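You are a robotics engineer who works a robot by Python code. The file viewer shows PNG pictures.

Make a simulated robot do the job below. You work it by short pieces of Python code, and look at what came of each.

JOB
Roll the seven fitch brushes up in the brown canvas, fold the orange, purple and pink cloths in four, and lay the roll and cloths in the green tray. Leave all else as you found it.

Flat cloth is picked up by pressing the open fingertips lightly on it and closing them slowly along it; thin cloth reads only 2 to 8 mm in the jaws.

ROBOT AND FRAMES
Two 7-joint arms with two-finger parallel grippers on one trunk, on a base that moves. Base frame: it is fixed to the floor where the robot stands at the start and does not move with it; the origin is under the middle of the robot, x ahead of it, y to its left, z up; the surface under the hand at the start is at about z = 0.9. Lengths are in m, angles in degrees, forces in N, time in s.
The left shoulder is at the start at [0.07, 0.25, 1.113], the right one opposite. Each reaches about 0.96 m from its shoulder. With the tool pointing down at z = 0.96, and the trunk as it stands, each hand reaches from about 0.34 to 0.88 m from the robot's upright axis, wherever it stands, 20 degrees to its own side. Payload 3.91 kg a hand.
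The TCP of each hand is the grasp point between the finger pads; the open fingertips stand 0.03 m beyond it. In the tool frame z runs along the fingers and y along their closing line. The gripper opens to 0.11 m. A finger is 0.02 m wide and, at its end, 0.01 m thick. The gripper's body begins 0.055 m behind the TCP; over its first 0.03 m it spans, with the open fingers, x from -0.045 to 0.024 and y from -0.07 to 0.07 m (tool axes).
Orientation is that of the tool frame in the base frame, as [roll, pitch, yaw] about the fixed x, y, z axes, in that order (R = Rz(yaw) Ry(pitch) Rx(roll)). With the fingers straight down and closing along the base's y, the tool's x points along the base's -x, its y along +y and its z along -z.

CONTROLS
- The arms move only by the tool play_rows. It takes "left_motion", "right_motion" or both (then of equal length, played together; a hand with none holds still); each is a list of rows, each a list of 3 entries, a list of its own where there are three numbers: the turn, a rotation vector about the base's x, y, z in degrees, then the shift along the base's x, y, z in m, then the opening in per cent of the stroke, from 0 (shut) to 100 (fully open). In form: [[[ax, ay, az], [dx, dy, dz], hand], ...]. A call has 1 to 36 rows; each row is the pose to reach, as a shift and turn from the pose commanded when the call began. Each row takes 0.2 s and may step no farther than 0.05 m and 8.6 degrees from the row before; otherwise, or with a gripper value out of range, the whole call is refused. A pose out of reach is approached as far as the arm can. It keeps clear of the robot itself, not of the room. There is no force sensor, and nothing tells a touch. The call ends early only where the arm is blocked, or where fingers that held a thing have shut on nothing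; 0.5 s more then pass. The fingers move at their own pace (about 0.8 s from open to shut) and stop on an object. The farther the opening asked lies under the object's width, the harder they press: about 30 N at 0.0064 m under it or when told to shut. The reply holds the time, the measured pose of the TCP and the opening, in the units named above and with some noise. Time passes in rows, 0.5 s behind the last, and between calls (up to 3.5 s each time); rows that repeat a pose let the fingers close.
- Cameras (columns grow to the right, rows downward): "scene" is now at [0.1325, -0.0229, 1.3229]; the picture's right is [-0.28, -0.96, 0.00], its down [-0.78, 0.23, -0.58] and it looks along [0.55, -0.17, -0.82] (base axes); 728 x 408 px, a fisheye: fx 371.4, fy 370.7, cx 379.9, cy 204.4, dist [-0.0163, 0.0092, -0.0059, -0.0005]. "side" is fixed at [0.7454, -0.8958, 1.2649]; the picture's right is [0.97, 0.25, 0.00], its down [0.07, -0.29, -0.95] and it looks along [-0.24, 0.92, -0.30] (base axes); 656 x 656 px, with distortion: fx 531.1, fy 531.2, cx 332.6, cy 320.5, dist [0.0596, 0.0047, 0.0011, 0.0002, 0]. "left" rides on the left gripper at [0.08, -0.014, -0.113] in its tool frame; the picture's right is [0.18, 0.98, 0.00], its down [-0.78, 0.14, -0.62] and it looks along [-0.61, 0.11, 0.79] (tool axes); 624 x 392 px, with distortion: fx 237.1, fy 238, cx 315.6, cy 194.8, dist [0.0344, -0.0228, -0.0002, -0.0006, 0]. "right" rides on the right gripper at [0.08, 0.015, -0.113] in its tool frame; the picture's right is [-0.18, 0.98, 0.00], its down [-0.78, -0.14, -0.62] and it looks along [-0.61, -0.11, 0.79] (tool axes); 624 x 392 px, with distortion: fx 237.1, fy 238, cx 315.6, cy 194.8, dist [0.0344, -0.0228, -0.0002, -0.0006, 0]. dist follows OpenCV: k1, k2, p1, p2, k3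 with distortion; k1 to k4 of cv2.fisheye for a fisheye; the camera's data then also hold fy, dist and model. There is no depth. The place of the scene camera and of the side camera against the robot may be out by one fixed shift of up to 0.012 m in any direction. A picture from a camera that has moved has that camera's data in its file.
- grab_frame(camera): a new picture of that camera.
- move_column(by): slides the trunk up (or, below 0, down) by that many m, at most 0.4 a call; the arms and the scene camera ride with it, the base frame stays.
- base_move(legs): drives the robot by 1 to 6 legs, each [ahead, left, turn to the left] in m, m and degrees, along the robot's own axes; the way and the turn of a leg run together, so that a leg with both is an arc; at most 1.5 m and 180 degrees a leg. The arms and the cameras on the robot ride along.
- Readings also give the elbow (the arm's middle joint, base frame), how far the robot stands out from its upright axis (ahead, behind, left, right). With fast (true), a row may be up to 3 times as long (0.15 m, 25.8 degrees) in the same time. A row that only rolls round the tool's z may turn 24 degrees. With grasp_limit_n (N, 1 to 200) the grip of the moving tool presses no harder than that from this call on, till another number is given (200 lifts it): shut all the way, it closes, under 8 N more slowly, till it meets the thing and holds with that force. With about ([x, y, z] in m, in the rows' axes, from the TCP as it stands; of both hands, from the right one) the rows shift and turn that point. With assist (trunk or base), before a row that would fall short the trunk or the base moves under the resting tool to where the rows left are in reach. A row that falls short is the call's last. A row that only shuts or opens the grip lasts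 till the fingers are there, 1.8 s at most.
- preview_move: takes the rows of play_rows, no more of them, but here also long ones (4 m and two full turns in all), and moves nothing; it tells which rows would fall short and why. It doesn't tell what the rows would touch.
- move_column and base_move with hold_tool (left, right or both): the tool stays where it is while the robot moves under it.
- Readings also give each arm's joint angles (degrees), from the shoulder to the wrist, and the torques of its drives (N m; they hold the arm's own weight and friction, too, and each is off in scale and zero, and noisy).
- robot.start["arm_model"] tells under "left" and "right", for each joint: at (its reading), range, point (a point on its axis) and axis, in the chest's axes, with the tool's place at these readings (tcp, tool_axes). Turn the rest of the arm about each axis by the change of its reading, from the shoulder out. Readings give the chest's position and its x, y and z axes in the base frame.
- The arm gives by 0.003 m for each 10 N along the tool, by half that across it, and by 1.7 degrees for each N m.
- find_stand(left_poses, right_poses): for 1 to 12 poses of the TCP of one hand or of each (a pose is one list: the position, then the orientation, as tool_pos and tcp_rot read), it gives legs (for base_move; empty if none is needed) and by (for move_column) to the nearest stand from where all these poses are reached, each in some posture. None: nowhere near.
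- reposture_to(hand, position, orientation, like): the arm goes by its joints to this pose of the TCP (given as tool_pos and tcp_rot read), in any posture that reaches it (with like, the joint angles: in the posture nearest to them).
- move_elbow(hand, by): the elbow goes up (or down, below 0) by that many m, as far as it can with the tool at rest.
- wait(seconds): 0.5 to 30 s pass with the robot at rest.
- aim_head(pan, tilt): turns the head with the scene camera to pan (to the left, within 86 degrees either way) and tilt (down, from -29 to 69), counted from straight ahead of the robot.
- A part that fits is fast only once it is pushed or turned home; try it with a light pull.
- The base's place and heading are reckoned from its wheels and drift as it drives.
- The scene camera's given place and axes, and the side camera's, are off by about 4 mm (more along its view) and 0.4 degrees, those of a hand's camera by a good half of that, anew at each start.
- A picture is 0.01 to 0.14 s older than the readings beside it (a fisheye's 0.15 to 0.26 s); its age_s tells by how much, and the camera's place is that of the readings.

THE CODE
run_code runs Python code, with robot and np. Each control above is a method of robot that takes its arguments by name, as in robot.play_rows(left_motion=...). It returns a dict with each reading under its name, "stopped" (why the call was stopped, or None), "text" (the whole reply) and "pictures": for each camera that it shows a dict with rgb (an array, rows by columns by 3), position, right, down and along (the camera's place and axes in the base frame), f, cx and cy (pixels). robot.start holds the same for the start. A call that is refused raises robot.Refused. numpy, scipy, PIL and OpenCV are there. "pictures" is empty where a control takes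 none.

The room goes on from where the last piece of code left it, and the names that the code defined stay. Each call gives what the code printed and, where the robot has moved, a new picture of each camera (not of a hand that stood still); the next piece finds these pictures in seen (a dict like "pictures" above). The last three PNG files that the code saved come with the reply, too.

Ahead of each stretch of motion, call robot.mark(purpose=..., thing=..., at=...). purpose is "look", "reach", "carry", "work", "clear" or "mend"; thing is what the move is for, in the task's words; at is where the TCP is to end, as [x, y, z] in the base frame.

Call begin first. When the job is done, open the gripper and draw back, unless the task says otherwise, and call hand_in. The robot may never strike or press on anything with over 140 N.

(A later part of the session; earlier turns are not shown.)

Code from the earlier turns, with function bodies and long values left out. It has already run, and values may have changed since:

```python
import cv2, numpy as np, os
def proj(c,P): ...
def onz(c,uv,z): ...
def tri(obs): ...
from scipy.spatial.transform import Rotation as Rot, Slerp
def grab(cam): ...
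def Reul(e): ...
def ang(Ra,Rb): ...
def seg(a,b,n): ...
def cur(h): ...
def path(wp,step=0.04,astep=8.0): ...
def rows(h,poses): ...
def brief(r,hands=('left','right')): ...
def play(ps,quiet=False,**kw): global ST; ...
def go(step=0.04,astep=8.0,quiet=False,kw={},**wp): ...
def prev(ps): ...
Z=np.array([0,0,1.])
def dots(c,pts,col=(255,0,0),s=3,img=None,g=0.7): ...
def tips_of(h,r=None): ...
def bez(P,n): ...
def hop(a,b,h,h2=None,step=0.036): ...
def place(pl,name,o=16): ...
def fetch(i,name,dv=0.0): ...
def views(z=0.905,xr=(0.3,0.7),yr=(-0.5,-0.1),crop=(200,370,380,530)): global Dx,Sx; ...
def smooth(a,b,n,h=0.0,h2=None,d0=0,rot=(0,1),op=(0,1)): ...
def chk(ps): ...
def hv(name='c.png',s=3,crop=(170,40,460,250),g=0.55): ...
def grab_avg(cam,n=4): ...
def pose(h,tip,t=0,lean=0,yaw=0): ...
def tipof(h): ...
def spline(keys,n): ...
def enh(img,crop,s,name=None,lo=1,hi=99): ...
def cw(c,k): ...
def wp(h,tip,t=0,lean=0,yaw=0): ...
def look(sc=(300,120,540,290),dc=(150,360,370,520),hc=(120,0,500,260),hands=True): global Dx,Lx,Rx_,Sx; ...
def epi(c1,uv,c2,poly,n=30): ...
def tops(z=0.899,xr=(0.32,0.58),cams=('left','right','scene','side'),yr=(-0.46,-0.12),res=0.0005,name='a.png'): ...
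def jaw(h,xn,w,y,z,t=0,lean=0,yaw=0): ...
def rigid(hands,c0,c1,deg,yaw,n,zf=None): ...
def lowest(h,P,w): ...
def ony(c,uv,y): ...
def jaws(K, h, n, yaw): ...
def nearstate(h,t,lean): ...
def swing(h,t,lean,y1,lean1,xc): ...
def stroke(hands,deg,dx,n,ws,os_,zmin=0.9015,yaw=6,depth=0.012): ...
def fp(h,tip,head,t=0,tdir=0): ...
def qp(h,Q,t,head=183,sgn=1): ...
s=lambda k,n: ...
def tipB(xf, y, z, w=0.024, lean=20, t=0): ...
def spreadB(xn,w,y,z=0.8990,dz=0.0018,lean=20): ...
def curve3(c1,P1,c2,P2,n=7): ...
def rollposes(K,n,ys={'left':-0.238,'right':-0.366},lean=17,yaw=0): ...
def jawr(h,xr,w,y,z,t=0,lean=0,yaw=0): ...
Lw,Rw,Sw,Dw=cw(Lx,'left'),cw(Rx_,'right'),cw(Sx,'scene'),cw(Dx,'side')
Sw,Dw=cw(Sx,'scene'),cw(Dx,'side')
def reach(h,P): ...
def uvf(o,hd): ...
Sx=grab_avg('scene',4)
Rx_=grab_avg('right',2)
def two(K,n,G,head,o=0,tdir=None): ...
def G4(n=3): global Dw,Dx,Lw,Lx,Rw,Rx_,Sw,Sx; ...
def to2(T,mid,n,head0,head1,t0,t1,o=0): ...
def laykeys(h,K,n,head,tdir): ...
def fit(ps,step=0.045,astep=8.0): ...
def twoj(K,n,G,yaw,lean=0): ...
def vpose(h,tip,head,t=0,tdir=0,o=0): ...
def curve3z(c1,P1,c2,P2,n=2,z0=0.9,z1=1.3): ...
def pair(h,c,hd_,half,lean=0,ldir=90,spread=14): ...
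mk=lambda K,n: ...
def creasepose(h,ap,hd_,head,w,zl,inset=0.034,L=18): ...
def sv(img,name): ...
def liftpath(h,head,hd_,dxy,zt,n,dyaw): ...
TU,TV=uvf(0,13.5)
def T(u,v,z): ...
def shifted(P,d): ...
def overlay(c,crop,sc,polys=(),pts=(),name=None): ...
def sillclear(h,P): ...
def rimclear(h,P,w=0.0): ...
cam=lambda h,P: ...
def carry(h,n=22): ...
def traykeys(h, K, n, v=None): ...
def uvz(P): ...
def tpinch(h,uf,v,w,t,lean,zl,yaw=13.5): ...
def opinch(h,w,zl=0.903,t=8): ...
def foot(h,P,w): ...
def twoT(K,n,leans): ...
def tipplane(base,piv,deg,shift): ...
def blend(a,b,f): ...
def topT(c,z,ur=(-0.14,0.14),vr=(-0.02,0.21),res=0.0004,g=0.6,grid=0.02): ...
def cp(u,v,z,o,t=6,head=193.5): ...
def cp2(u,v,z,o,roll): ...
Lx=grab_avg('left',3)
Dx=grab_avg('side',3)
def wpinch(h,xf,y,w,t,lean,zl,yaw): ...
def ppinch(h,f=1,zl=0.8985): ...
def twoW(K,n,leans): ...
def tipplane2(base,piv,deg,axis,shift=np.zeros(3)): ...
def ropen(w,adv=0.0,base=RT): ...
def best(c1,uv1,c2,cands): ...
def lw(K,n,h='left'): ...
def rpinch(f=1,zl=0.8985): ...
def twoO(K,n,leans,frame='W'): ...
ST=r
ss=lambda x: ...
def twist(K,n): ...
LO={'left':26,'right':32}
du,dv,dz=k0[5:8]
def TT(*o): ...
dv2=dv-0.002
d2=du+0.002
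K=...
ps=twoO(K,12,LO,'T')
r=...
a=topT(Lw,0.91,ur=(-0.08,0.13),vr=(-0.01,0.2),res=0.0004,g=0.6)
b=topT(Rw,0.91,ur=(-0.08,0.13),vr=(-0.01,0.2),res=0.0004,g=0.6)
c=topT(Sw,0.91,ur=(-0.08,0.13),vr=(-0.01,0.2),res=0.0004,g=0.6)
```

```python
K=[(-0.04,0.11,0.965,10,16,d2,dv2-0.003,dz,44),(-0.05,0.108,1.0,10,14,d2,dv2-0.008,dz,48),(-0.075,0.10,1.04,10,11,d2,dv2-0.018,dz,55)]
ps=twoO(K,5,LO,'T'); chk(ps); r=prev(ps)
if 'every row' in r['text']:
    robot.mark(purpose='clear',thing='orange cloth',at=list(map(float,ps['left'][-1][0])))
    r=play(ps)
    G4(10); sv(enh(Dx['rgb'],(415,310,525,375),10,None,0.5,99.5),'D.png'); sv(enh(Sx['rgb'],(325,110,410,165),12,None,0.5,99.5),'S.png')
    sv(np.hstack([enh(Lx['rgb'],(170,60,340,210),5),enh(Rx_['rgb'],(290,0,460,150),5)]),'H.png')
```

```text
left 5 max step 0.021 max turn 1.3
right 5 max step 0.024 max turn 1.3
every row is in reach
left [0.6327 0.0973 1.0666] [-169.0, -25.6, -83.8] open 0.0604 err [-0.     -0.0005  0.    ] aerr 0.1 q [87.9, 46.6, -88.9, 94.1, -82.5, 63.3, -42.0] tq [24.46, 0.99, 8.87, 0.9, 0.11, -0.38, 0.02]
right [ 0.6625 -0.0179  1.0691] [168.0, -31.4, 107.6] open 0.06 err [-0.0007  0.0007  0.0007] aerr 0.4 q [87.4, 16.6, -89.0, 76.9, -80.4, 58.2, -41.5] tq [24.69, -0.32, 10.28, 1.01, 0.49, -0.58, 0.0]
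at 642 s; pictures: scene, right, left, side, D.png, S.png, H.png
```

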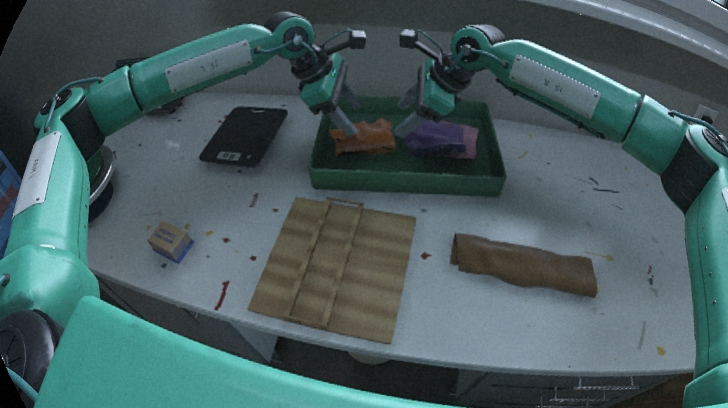

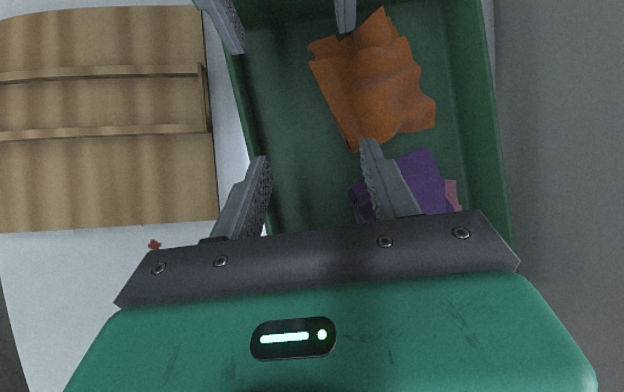

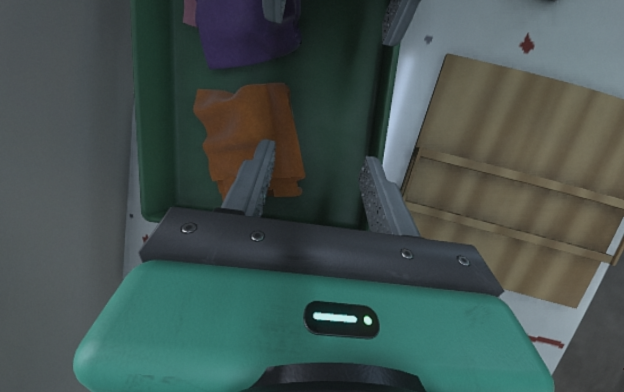

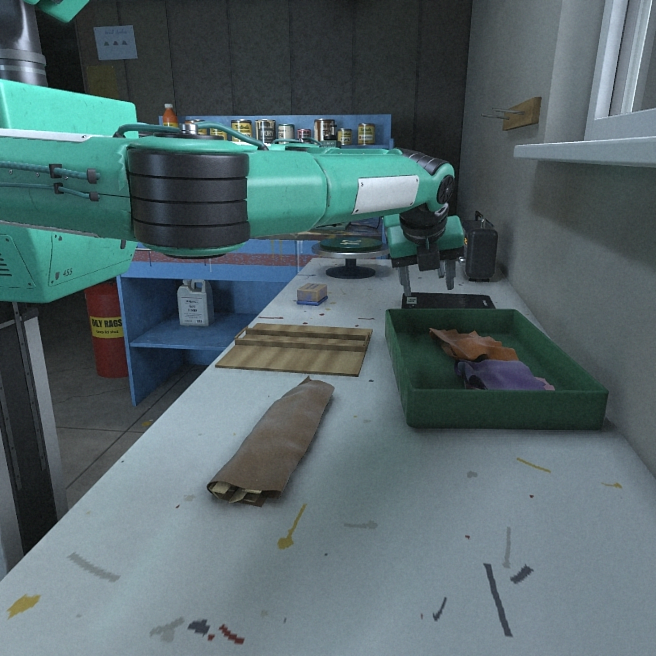

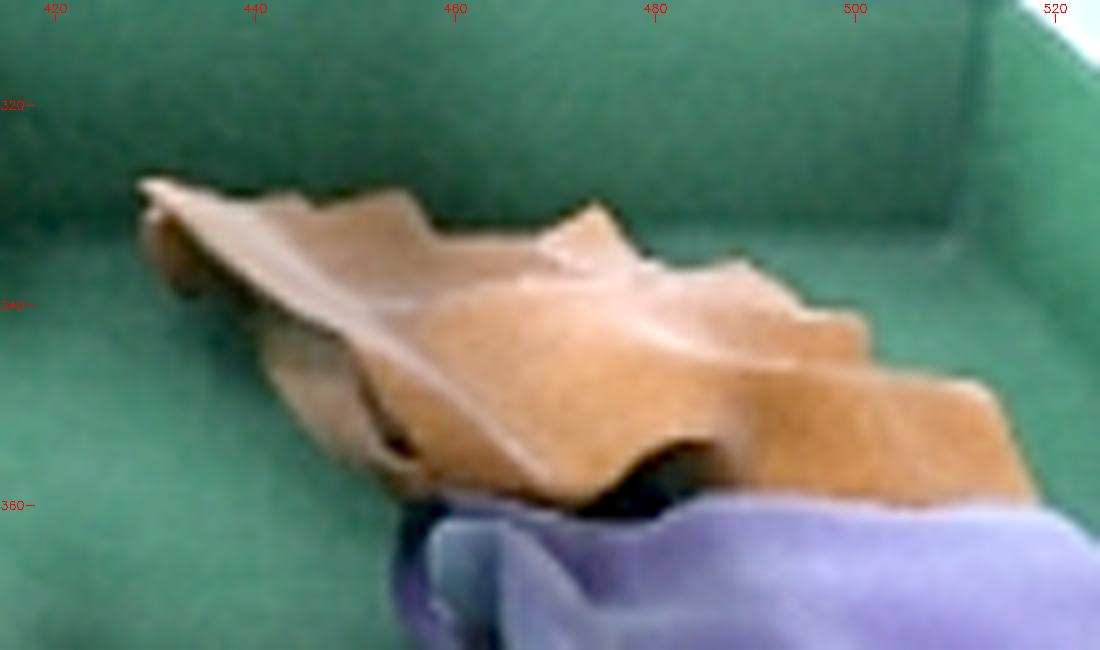

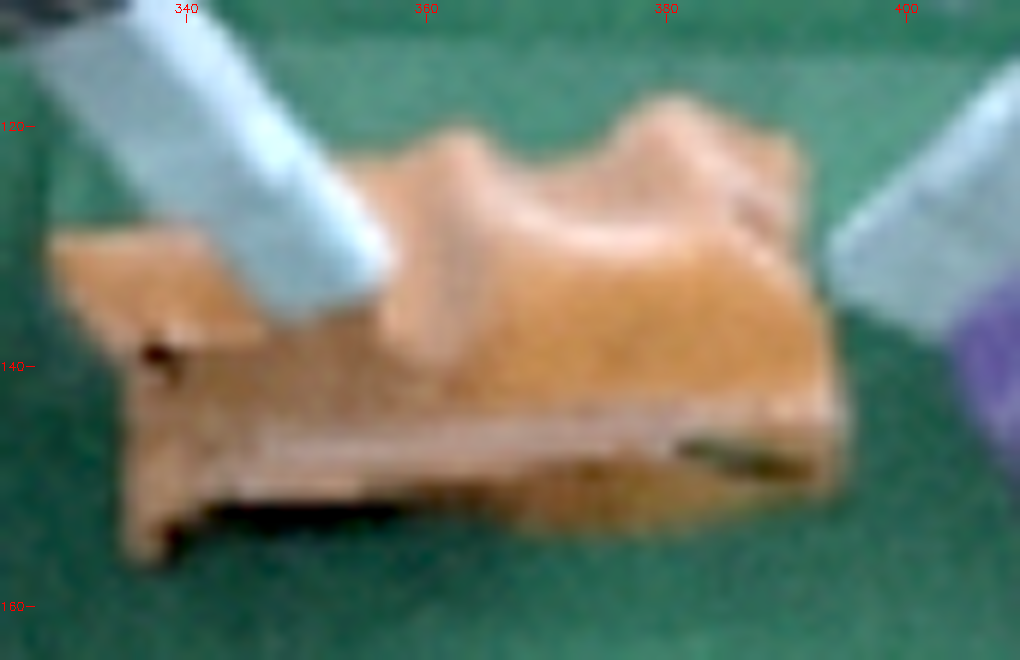

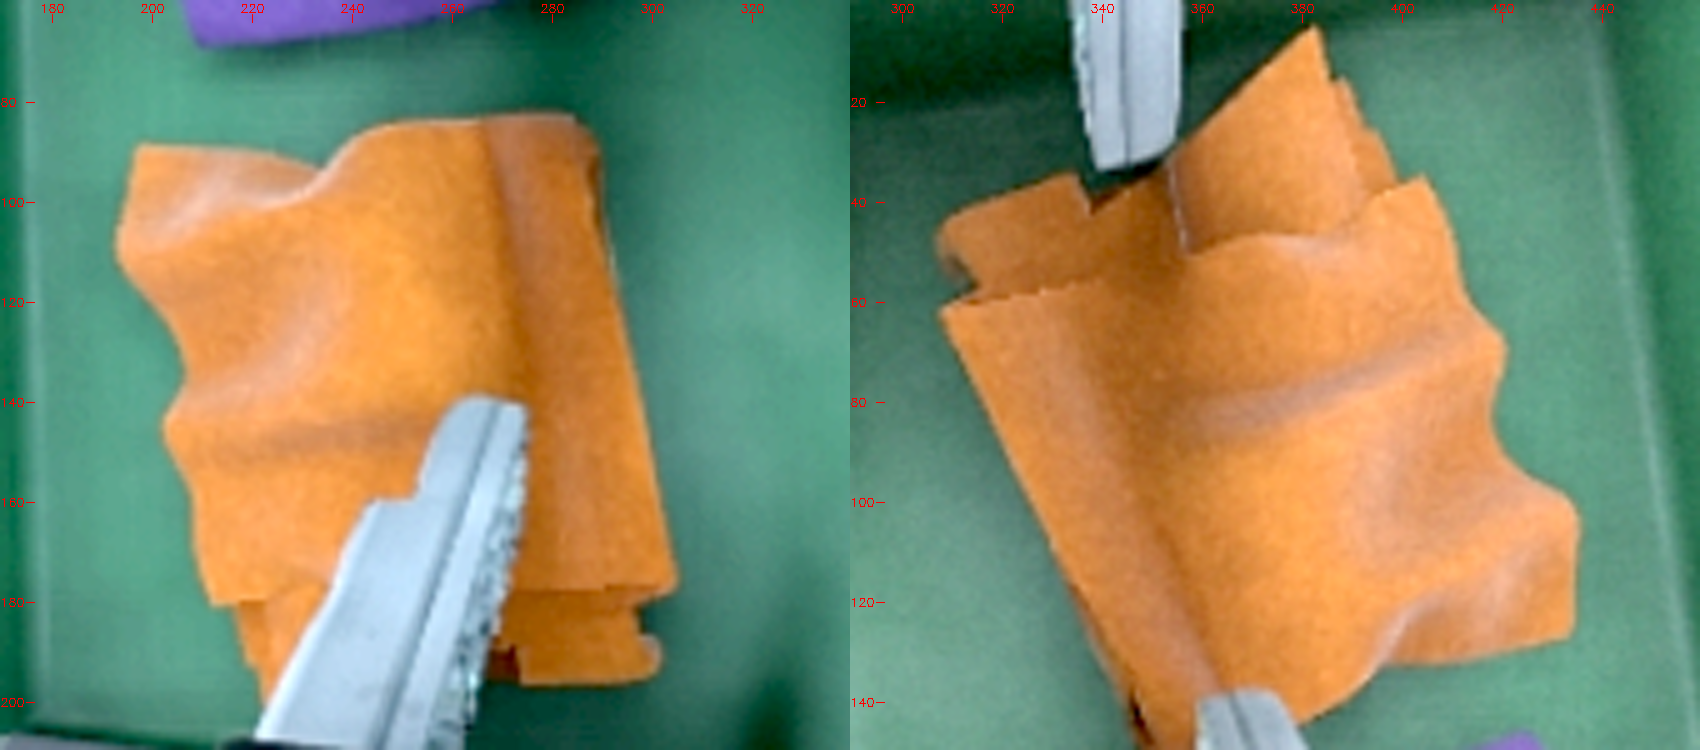

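```python
sv(enh(Dx['rgb'],(190,365,350,520),6,None,0.5,99.5),'D.png'); sv(enh(Sx['rgb'],(435,215,615,310),6,None,0.5,99.5),'S.png')
```

```text
at 642 s; pictures: D.png, S.png
```

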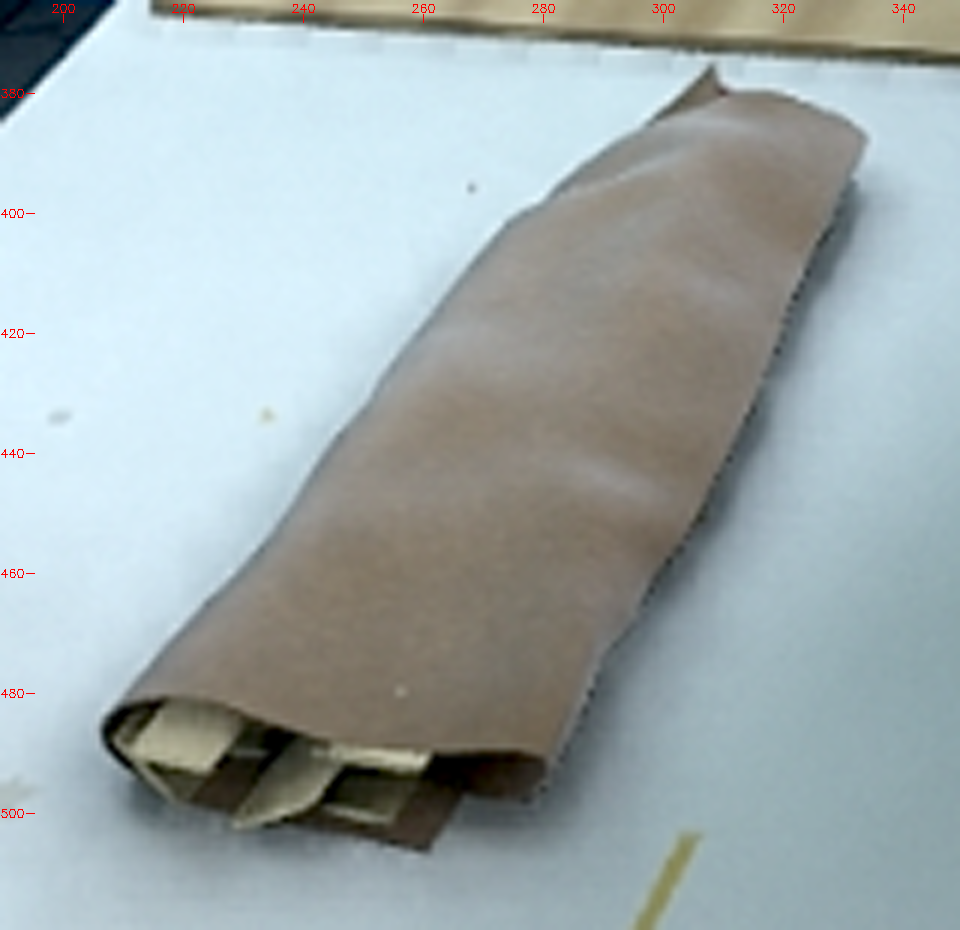

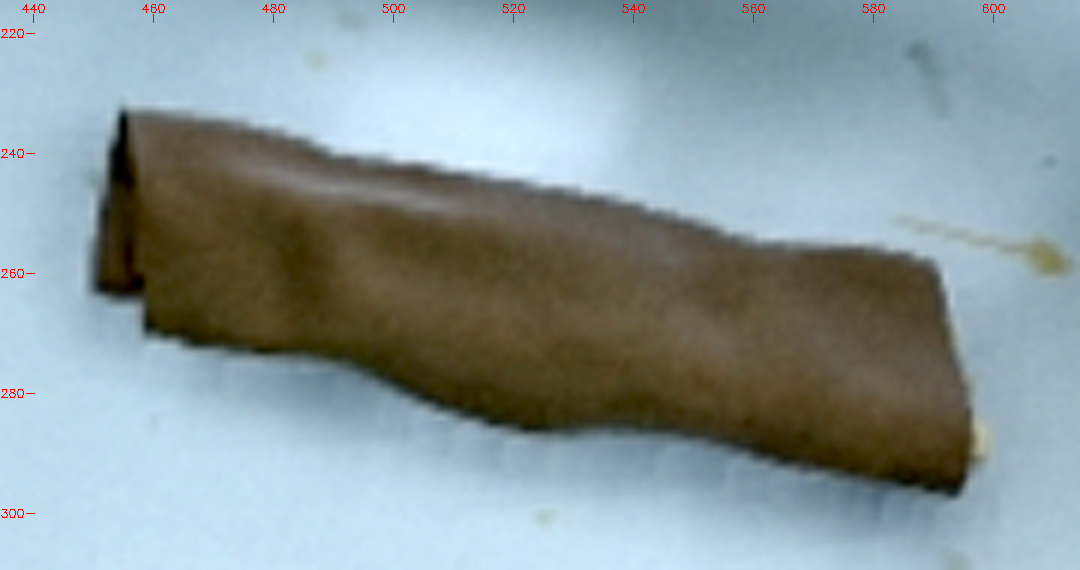

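```python
tops(0.912,xr=(0.42,0.60),cams=('scene','side'),yr=(-0.48,-0.10),res=0.0005,name='a.png')
for n,s_,d_ in (('rear left',(455,233),(334,388)),('rear right',(591,258),(281,492)),('front right',(595,296),(207,487)),('front left',(458,269),(299,385)),('F left',(450,262),(308,376))):
    p,e=tri([(Sw,np.array(s_,float)),(Dw,np.array(d_,float))]); print(n,p.round(3),e)
print(ST['text'][:1500])
```

```text
rear left [ 0.533 -0.142  0.906] [0.0009, 0.0009]
rear right [ 0.547 -0.423  0.911] [0.0018, 0.0018]
front right [ 0.464 -0.432  0.909] [0.0023, 0.0023]
front left [ 0.47  -0.158  0.905] [0.0117, 0.0117]
F left [ 0.478 -0.14   0.913] [0.0139, 0.0139]
time_s: 642.1
left_tool_pos: [0.6327, 0.0973, 1.0666]
left_tcp_rot: [-169.0, -25.6, -83.8]
left_opening: 0.0604
left_joint angles: [87.9, 46.6, -88.9, 94.1, -82.5, 63.3, -42.0]
left_joint torques: [24.46, 0.99, 8.87, 0.9, 0.11, -0.38, 0.02]
left_elbow: [0.2921, 0.402, 1.2411]
right_tool_pos: [0.6625, -0.0179, 1.0691]
right_tcp_rot: [168.0, -31.4, 107.6]
right_opening: 0.06
right_joint angles: [87.4, 16.6, -89.0, 76.9, -80.4, 58.2, -41.5]
right_joint torques: [24.69, -0.32, 10.28, 1.01, 0.49, -0.58, 0.0]
right_elbow: [0.482, -0.4549, 1.2339]
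left joints allow a turn about the tool's z of: [130.0, -240.0]
right joints allow a turn about the tool's z of: [220.0, -130.0]
trunk travel left (down, up): [-0.687, 0.253]
robot x, y, heading: [-0.0109, -0.157, 6.3]
stands out: [0.74, 0.29, 0.6, 0.41]
chest position: [-0.0046, -0.1575, 1.251]
chest axes: [[0.9945, 0.1044, -0.0047], [-0.1044, 0.9945, -0.0009], [0.0046, 0.0014, 1.0]]
head pan, tilt: [11.9, 49.9]
at 642 s; pictures: a.png
```

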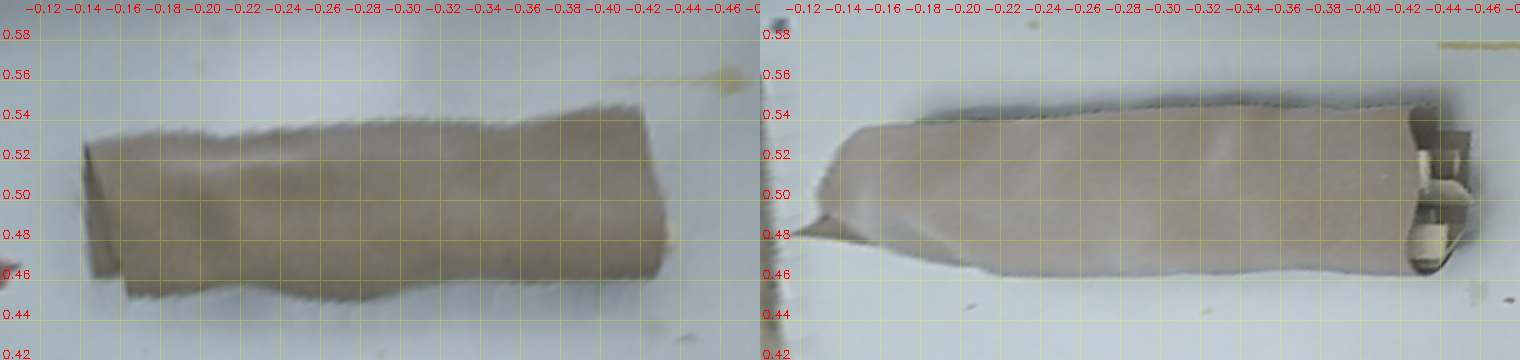

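```python
P0=np.array([0.026,0.075]); C0=np.array([0.02,0.095]); H0=283.5+14
PO=vpose('left',T(P0[0],P0[1],0.9075),H0,0,13.5,45); POh=(PO[0]+Z*0.04,PO[1],PO[2])
RH=wp('right',(0.503,-0.366,0.985),0,17,0)+(96,)
a=cur('left'); b=cur('right'); N=16; ps={'left':[],'right':[]}
for i in range(1,N+1):
    g=ss(i/N); P=blend(b,RH,g); ps['right'].append((P[0]+Z*0.03*np.sin(np.pi*g),P[1],P[2]))
for i in range(1,12):
    f=ss((i-1.5)/9.5); P=blend(a,POh,f); ps['left'].append((P[0]+Z*0.015*np.sin(np.pi*f),P[1],P[2]))
ps['left']+=[blend(POh,PO,f) for f in (0.3,0.58,0.8,0.94,1.0)]
chk(ps)
print([round(float(np.linalg.norm(cam('left',a_)-cam('right',b_))),3) for a_,b_ in zip(ps['left'],ps['right'])])
for h in ps: print(h,[round(rimclear(h,P,P[2]*0.0011),3) for P in ps[h]],min(sillclear(h,P) for P in ps[h]))
overlay(Rw,(290,0,460,150),5,foot('left',PO,0.0495),[],'O.png')
r=prev(ps)
```

```text
left 16 max step 0.024 max turn 5.2
right 16 max step 0.037 max turn 2.0
[0.086, 0.095, 0.106, 0.124, 0.15, 0.186, 0.227, 0.272, 0.314, 0.35, 0.378, 0.402, 0.423, 0.439, 0.449, 0.453]
left [0.073, 0.073, 0.073, 0.073, 0.075, 0.078, 0.084, 0.09, 0.075, 0.064, 0.06, 0.059, 0.056, 0.05, 0.046, 0.044] 0.03691461303862958
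right [0.074, 0.074, 0.077, 0.082, 0.092, 0.096, 0.091, 0.088, 0.086, 0.093, 0.103, 0.12, 0.138, 0.154, 0.165, 0.169] 0.12992534566512262
every row is in reach
at 642 s; pictures: scene, side, O.png
```

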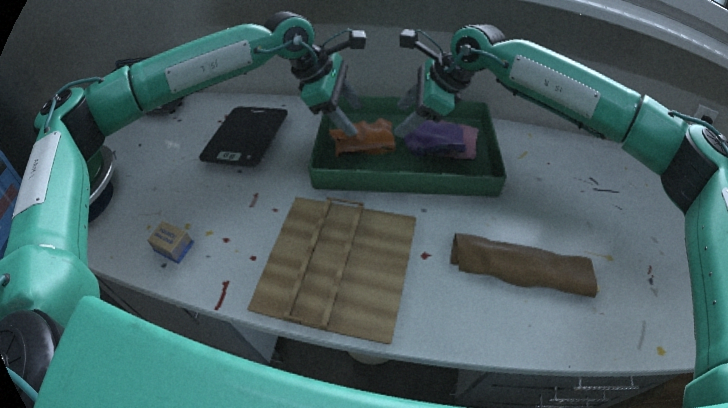

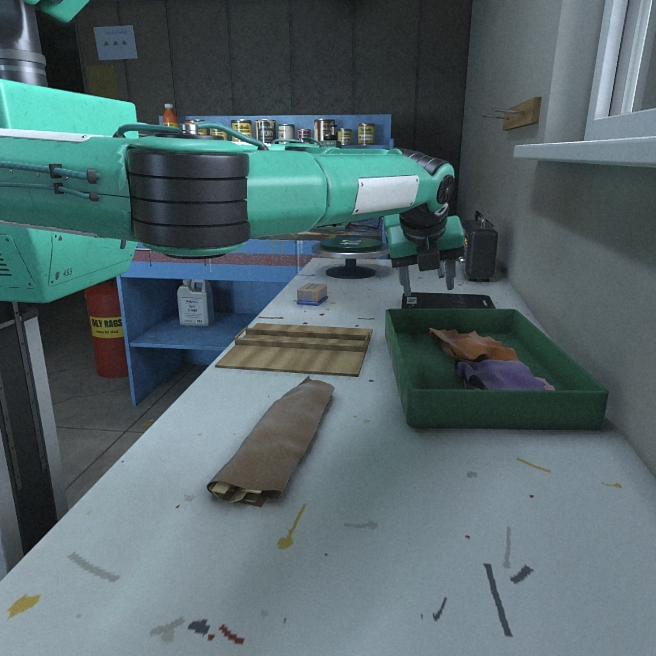

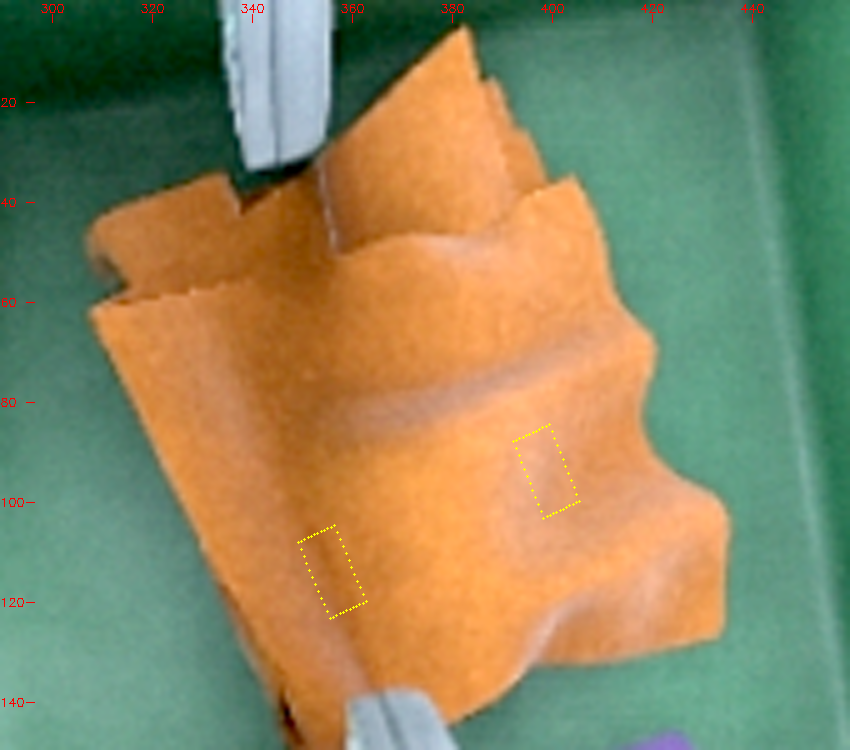

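```python
robot.mark(purpose='reach',thing='orange cloth',at=list(map(float,PO[0])))
r=play(ps)
G4(3); sv(enh(Dx['rgb'],(400,280,560,400),6),'D.png'); sv(enh(Sx['rgb'],(300,70,520,200),5),'S.png'); sv(enh(Lx['rgb'],(110,0,520,240),3),'H.png')
```

```text
left [0.7445 0.0851 0.9377] [179.8, 0.1, -62.5] open 0.0494 err [0.0006 0.     0.0002] aerr 0.2 q [83.9, 16.4, -99.2, 48.9, -87.3, 77.9, -35.8] tq [29.25, 1.47, 5.1, -0.04, -0.24, -0.05, 0.08]
right [ 0.5079 -0.3798  1.0161] [-180.0, -17.1, 90.2] open 0.104 err [-0.0001  0.001   0.0004] aerr 0.2 q [88.6, 66.8, -96.8, 119.7, -85.4, 68.7, -33.3] tq [14.0, 0.91, 9.43, 0.74, 0.27, -0.38, 0.04]
at 647 s; pictures: scene, right, left, side, D.png, S.png, H.png
```

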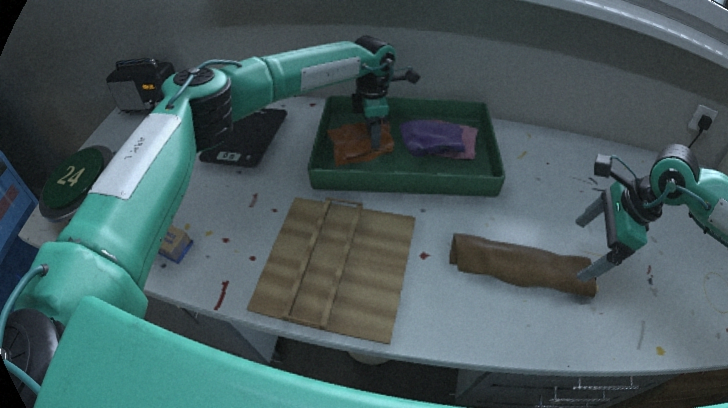

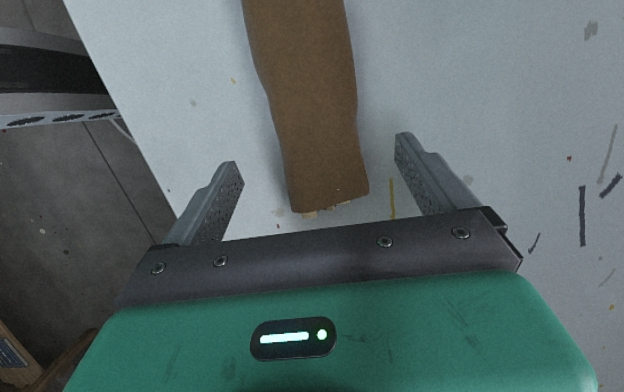

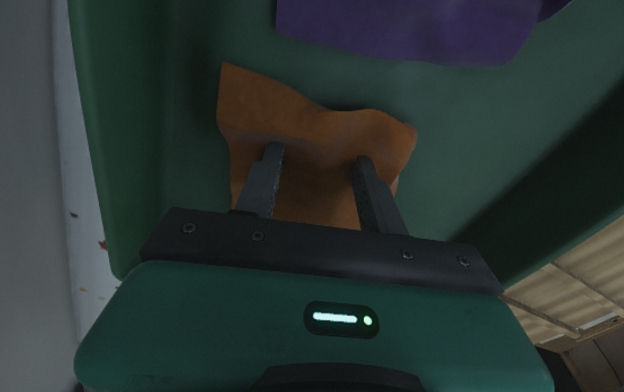

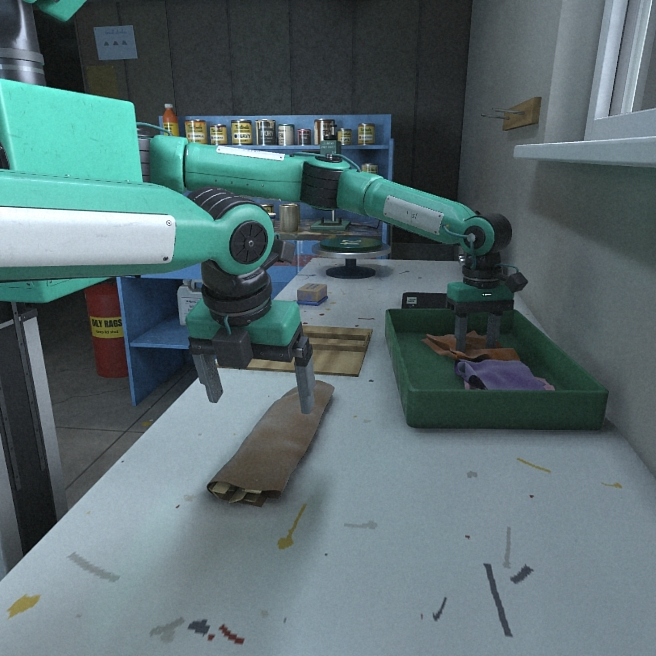

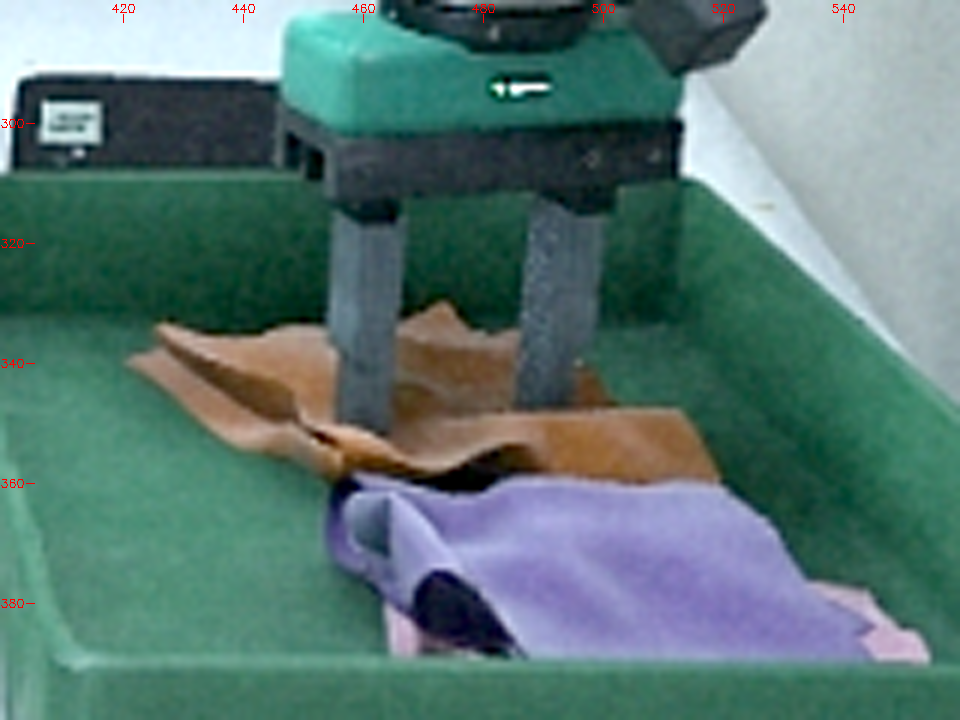

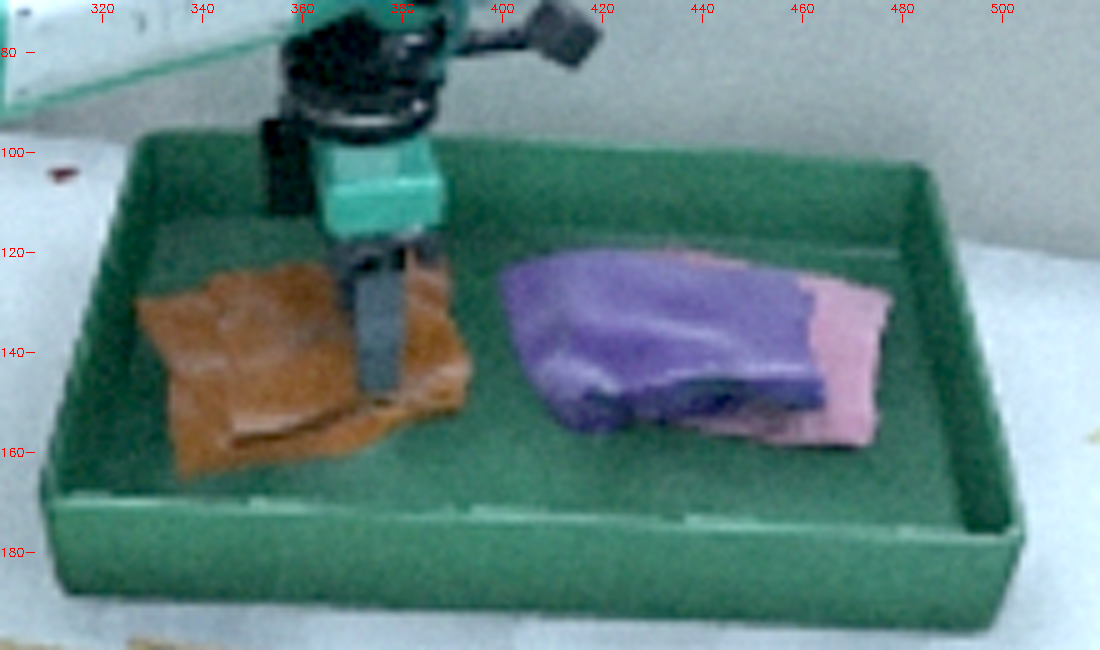

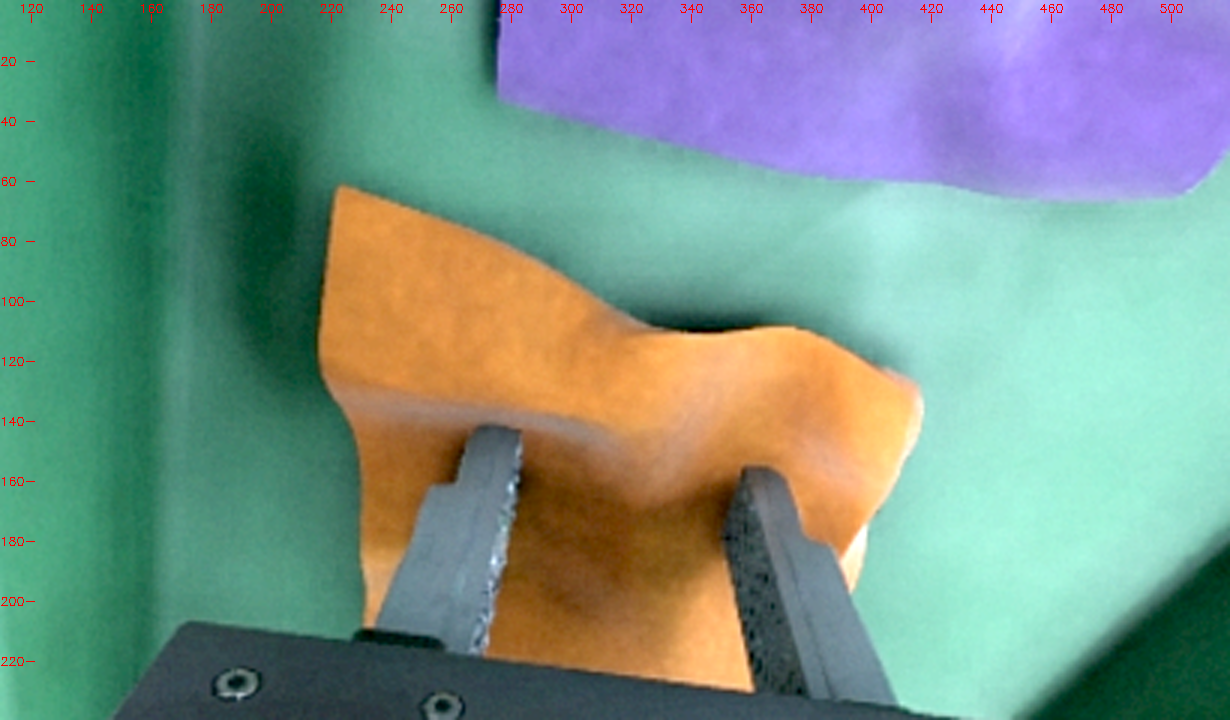

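```python
G4(6)
a=topT(Lw,0.906,ur=(-0.1,0.13),vr=(-0.01,0.2),res=0.0004,g=0.6); c=topT(Sw,0.906,ur=(-0.1,0.13),vr=(-0.01,0.2),res=0.0004,g=0.6)
sv(np.hstack([a,c]),'T.png')
for n,s_,d_ in (('bottom end',(335.5,165),(420.5,339.5)),('top end',(346,157.5),(426,333.5)),('c2',(327,129.5),(473,330))):
    print(n,TT((Sw,s_),(Dw,d_)))
```

```text
bottom end (array([-0.059,  0.155,  0.899]), [0.0023, 0.0023])
top end (array([-0.053,  0.131,  0.92 ]), [0.0034, 0.0034])
c2 (array([0.056, 0.194, 0.907]), [0.0024, 0.0024])
at 647 s; pictures: T.png
```

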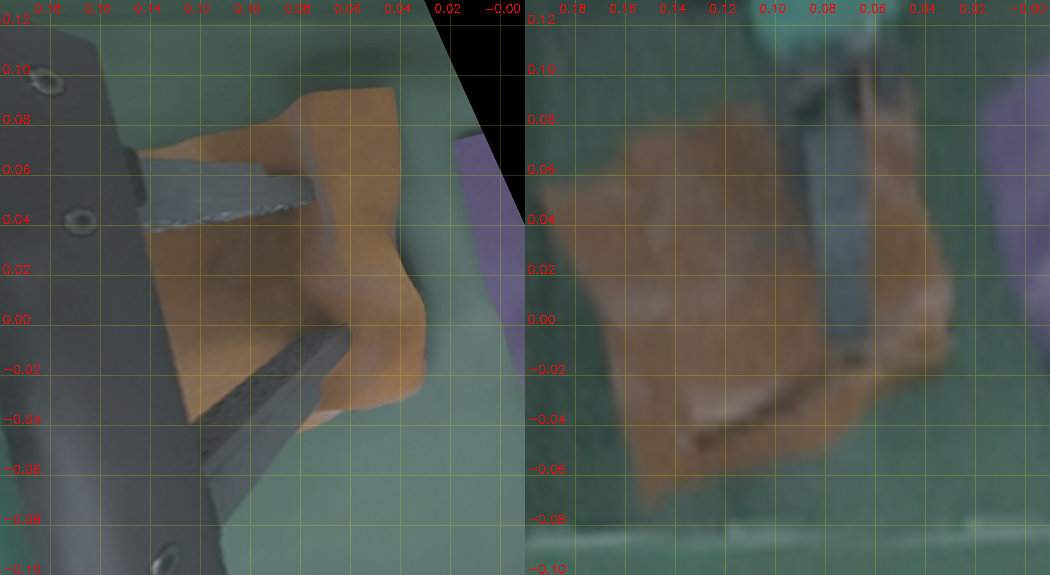

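```python
def twist2(K,n):
    out=[]
    for cu,cv,th,z,o in spline(K,n):
        t=np.radians(th); d=P0-C0; q=np.array([cu,cv])+np.array([[np.cos(t),-np.sin(t)],[np.sin(t),np.cos(t)]])@d
        out.append(vpose('left',T(q[0],q[1],z),H0+th,0,13.5,o))
    return {'left':out}
K=[(0.02,0.095,0,0.9075,45),(0.02,0.095,0,0.9052,45),(0.024,0.094,-6,0.9052,48),(0.032,0.094,-13,0.9052,51),(0.04,0.094,-18,0.9052,51)]
ps=twist2(K,9); chk(ps); print([round(sillclear('left',P),3) for P in ps['left']]); r=prev(ps)
if 'every row' in r['text']:
    robot.mark(purpose='work',thing='orange cloth',at=list(map(float,ps['left'][-1][0])))
    r=play(ps)
    G4(3); sv(enh(Dx['rgb'],(400,280,560,400),6),'D.png'); sv(enh(Sx['rgb'],(300,70,520,200),5),'S.png'); sv(enh(Lx['rgb'],(110,0,520,240),3),'H.png')
```

```text
left 9 max step 0.003 max turn 3.3
[0.073, 0.074, 0.074, 0.074, 0.074, 0.073, 0.072, 0.071, 0.071]
every row is in reach
left [0.7578 0.0868 0.9368] [-179.9, 0.1, -80.3] open 0.0551 err [0.0003 0.0004 0.0016] aerr 0.2 q [83.3, 13.9, -98.6, 43.3, -87.2, 78.1, -56.7] tq [28.71, 0.23, 3.93, 0.42, -0.12, -0.2, 0.05]
at 649 s; pictures: scene, left, side, D.png, S.png, H.png
```

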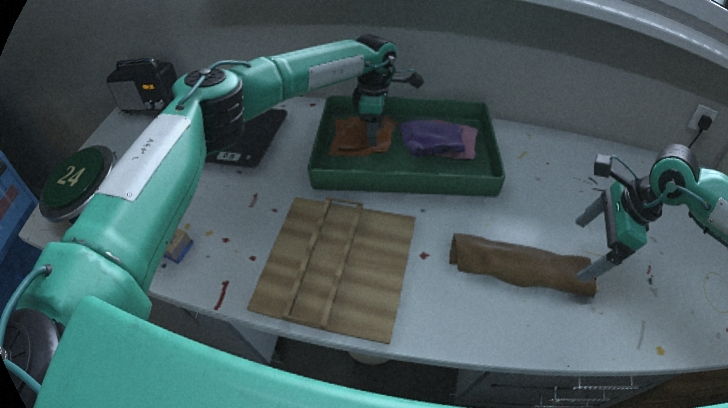

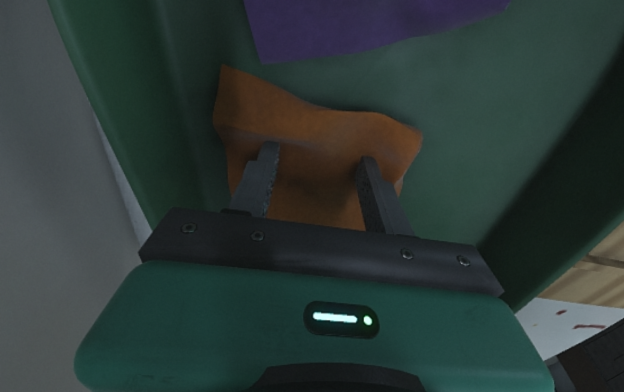

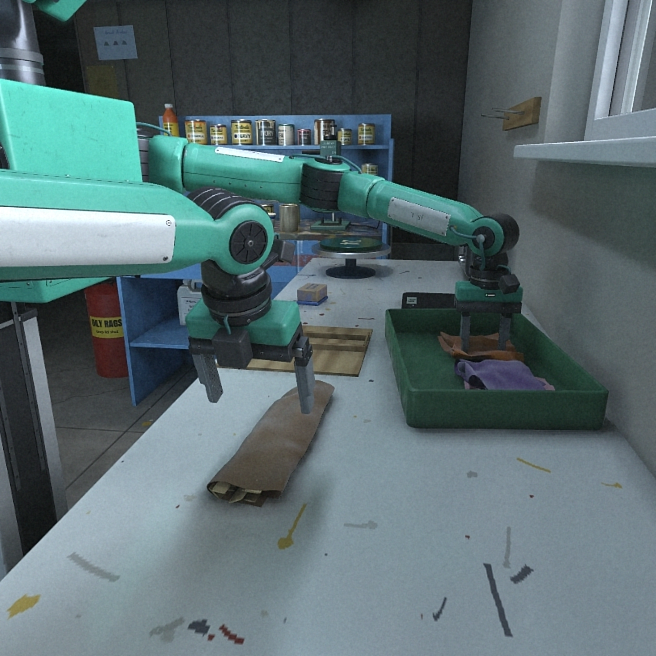

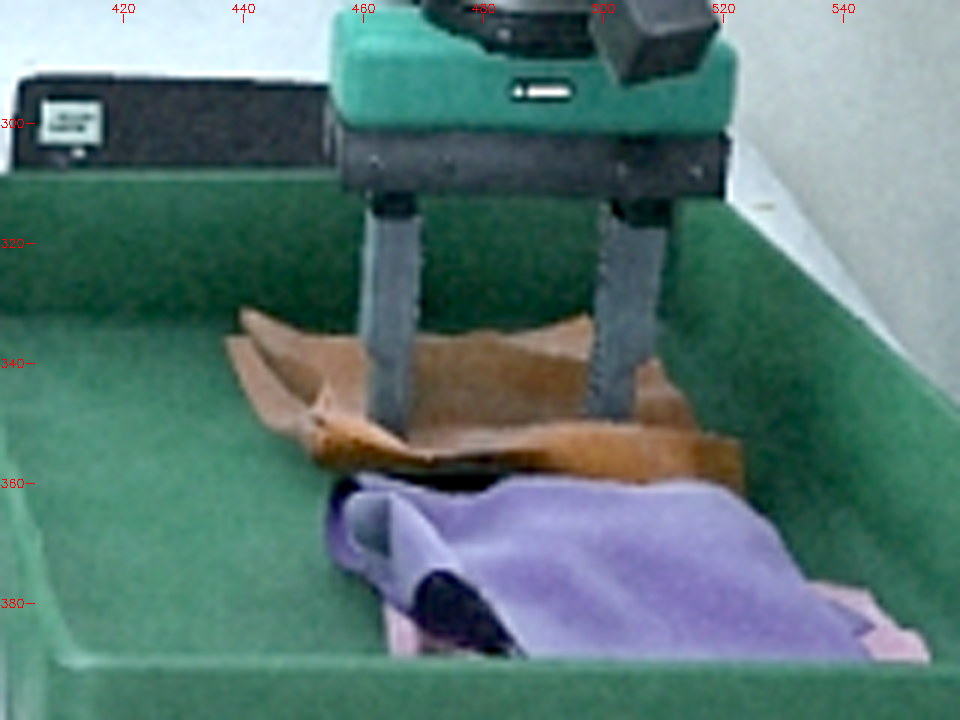

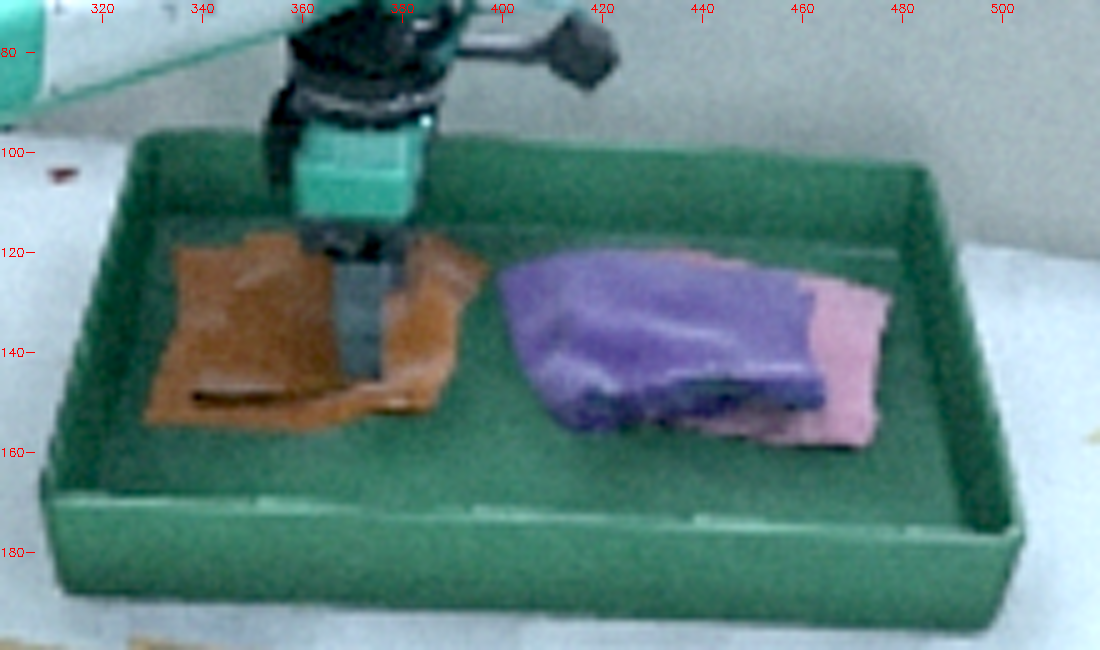

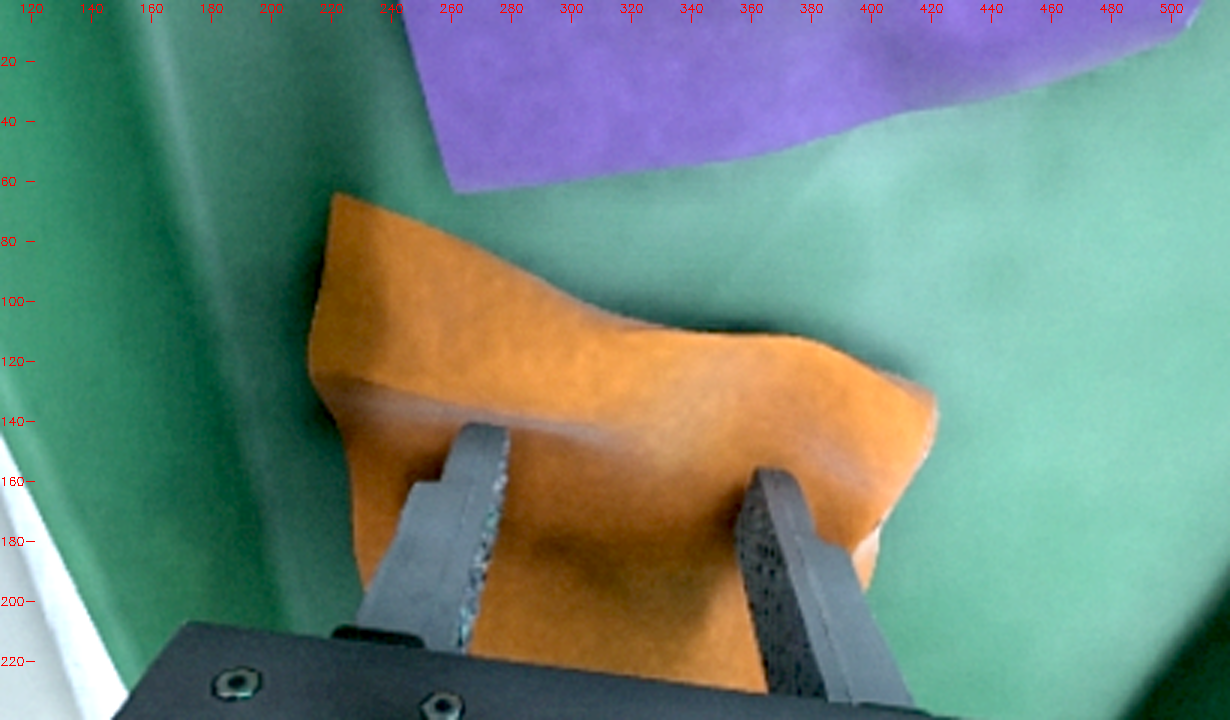

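```python
a=cur('left'); LH=wp('left',(0.503,-0.232,0.985),0,17,0)+(96,)
pts,L=bez([a[0],a[0]+Z*0.06,a[0]+Z*0.11-TU*0.02,(a[0]+LH[0])/2+Z*0.075,LH[0]+Z*0.03,LH[0]],18); print(L)
rv=Rot.from_matrix(LH[1]@a[1].T).as_rotvec(); ps={'left':[]}
for k,p in enumerate(pts):
    f=ss(((k+1)/18-0.15)/0.8); ps['left'].append((p,Rot.from_rotvec(rv*f).as_matrix()@a[1],a[2]+(LH[2]-a[2])*ss(((k+1)/18-0.3)/0.6)))
chk(ps); print([round(sillclear('left',P),3) for P in ps['left']]); print([round(rimclear('left',P,P[2]*0.0011),3) for P in ps['left']]); print([lowest('left',P,P[2]*0.0011)[0] for P in ps['left']]); print([uvz(P[0])[:2].tolist() for P in ps['left'][:6]])
print([round(float(np.linalg.norm(cam('left',a_)-cam('right',cur('right')))),3) for a_ in ps['left']])
r=prev(ps)
test={'left':ps['left']+[(LH[0]-Z*0.083,LH[1],LH[2])]}; r=prev(test)
```

```text
0.4590052099158236
left 18 max step 0.033 max turn 2.0
[0.056, 0.04, 0.029, 0.035, 0.052, 0.072, 0.093, 0.114, 0.137, 0.159, 0.18, 0.201, 0.22, 0.238, 0.254, 0.268, 0.28, 0.286]
[0.041, 0.047, 0.059, 0.077, 0.085, 0.069, 0.055, 0.048, 0.053, 0.068, 0.056, 0.051, 0.052, 0.057, 0.067, 0.077, 0.087, 0.09]
[0.9197, 0.9372, 0.9559, 0.972, 0.9841, 0.9929, 0.9991, 1.0033, 1.006, 1.0075, 1.0079, 1.0074, 1.006, 1.0039, 1.001, 0.9972, 0.9918, 0.9821]
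[[0.039, 0.073], [0.036, 0.072], [0.027, 0.067], [0.012, 0.057], [-0.007, 0.043], [-0.029, 0.026]]
[0.439, 0.433, 0.421, 0.402, 0.378, 0.351, 0.322, 0.292, 0.262, 0.232, 0.203, 0.176, 0.15, 0.126, 0.106, 0.088, 0.073, 0.065]
every row is in reach
every row is in reach
at 649 s; pictures: scene, side
```

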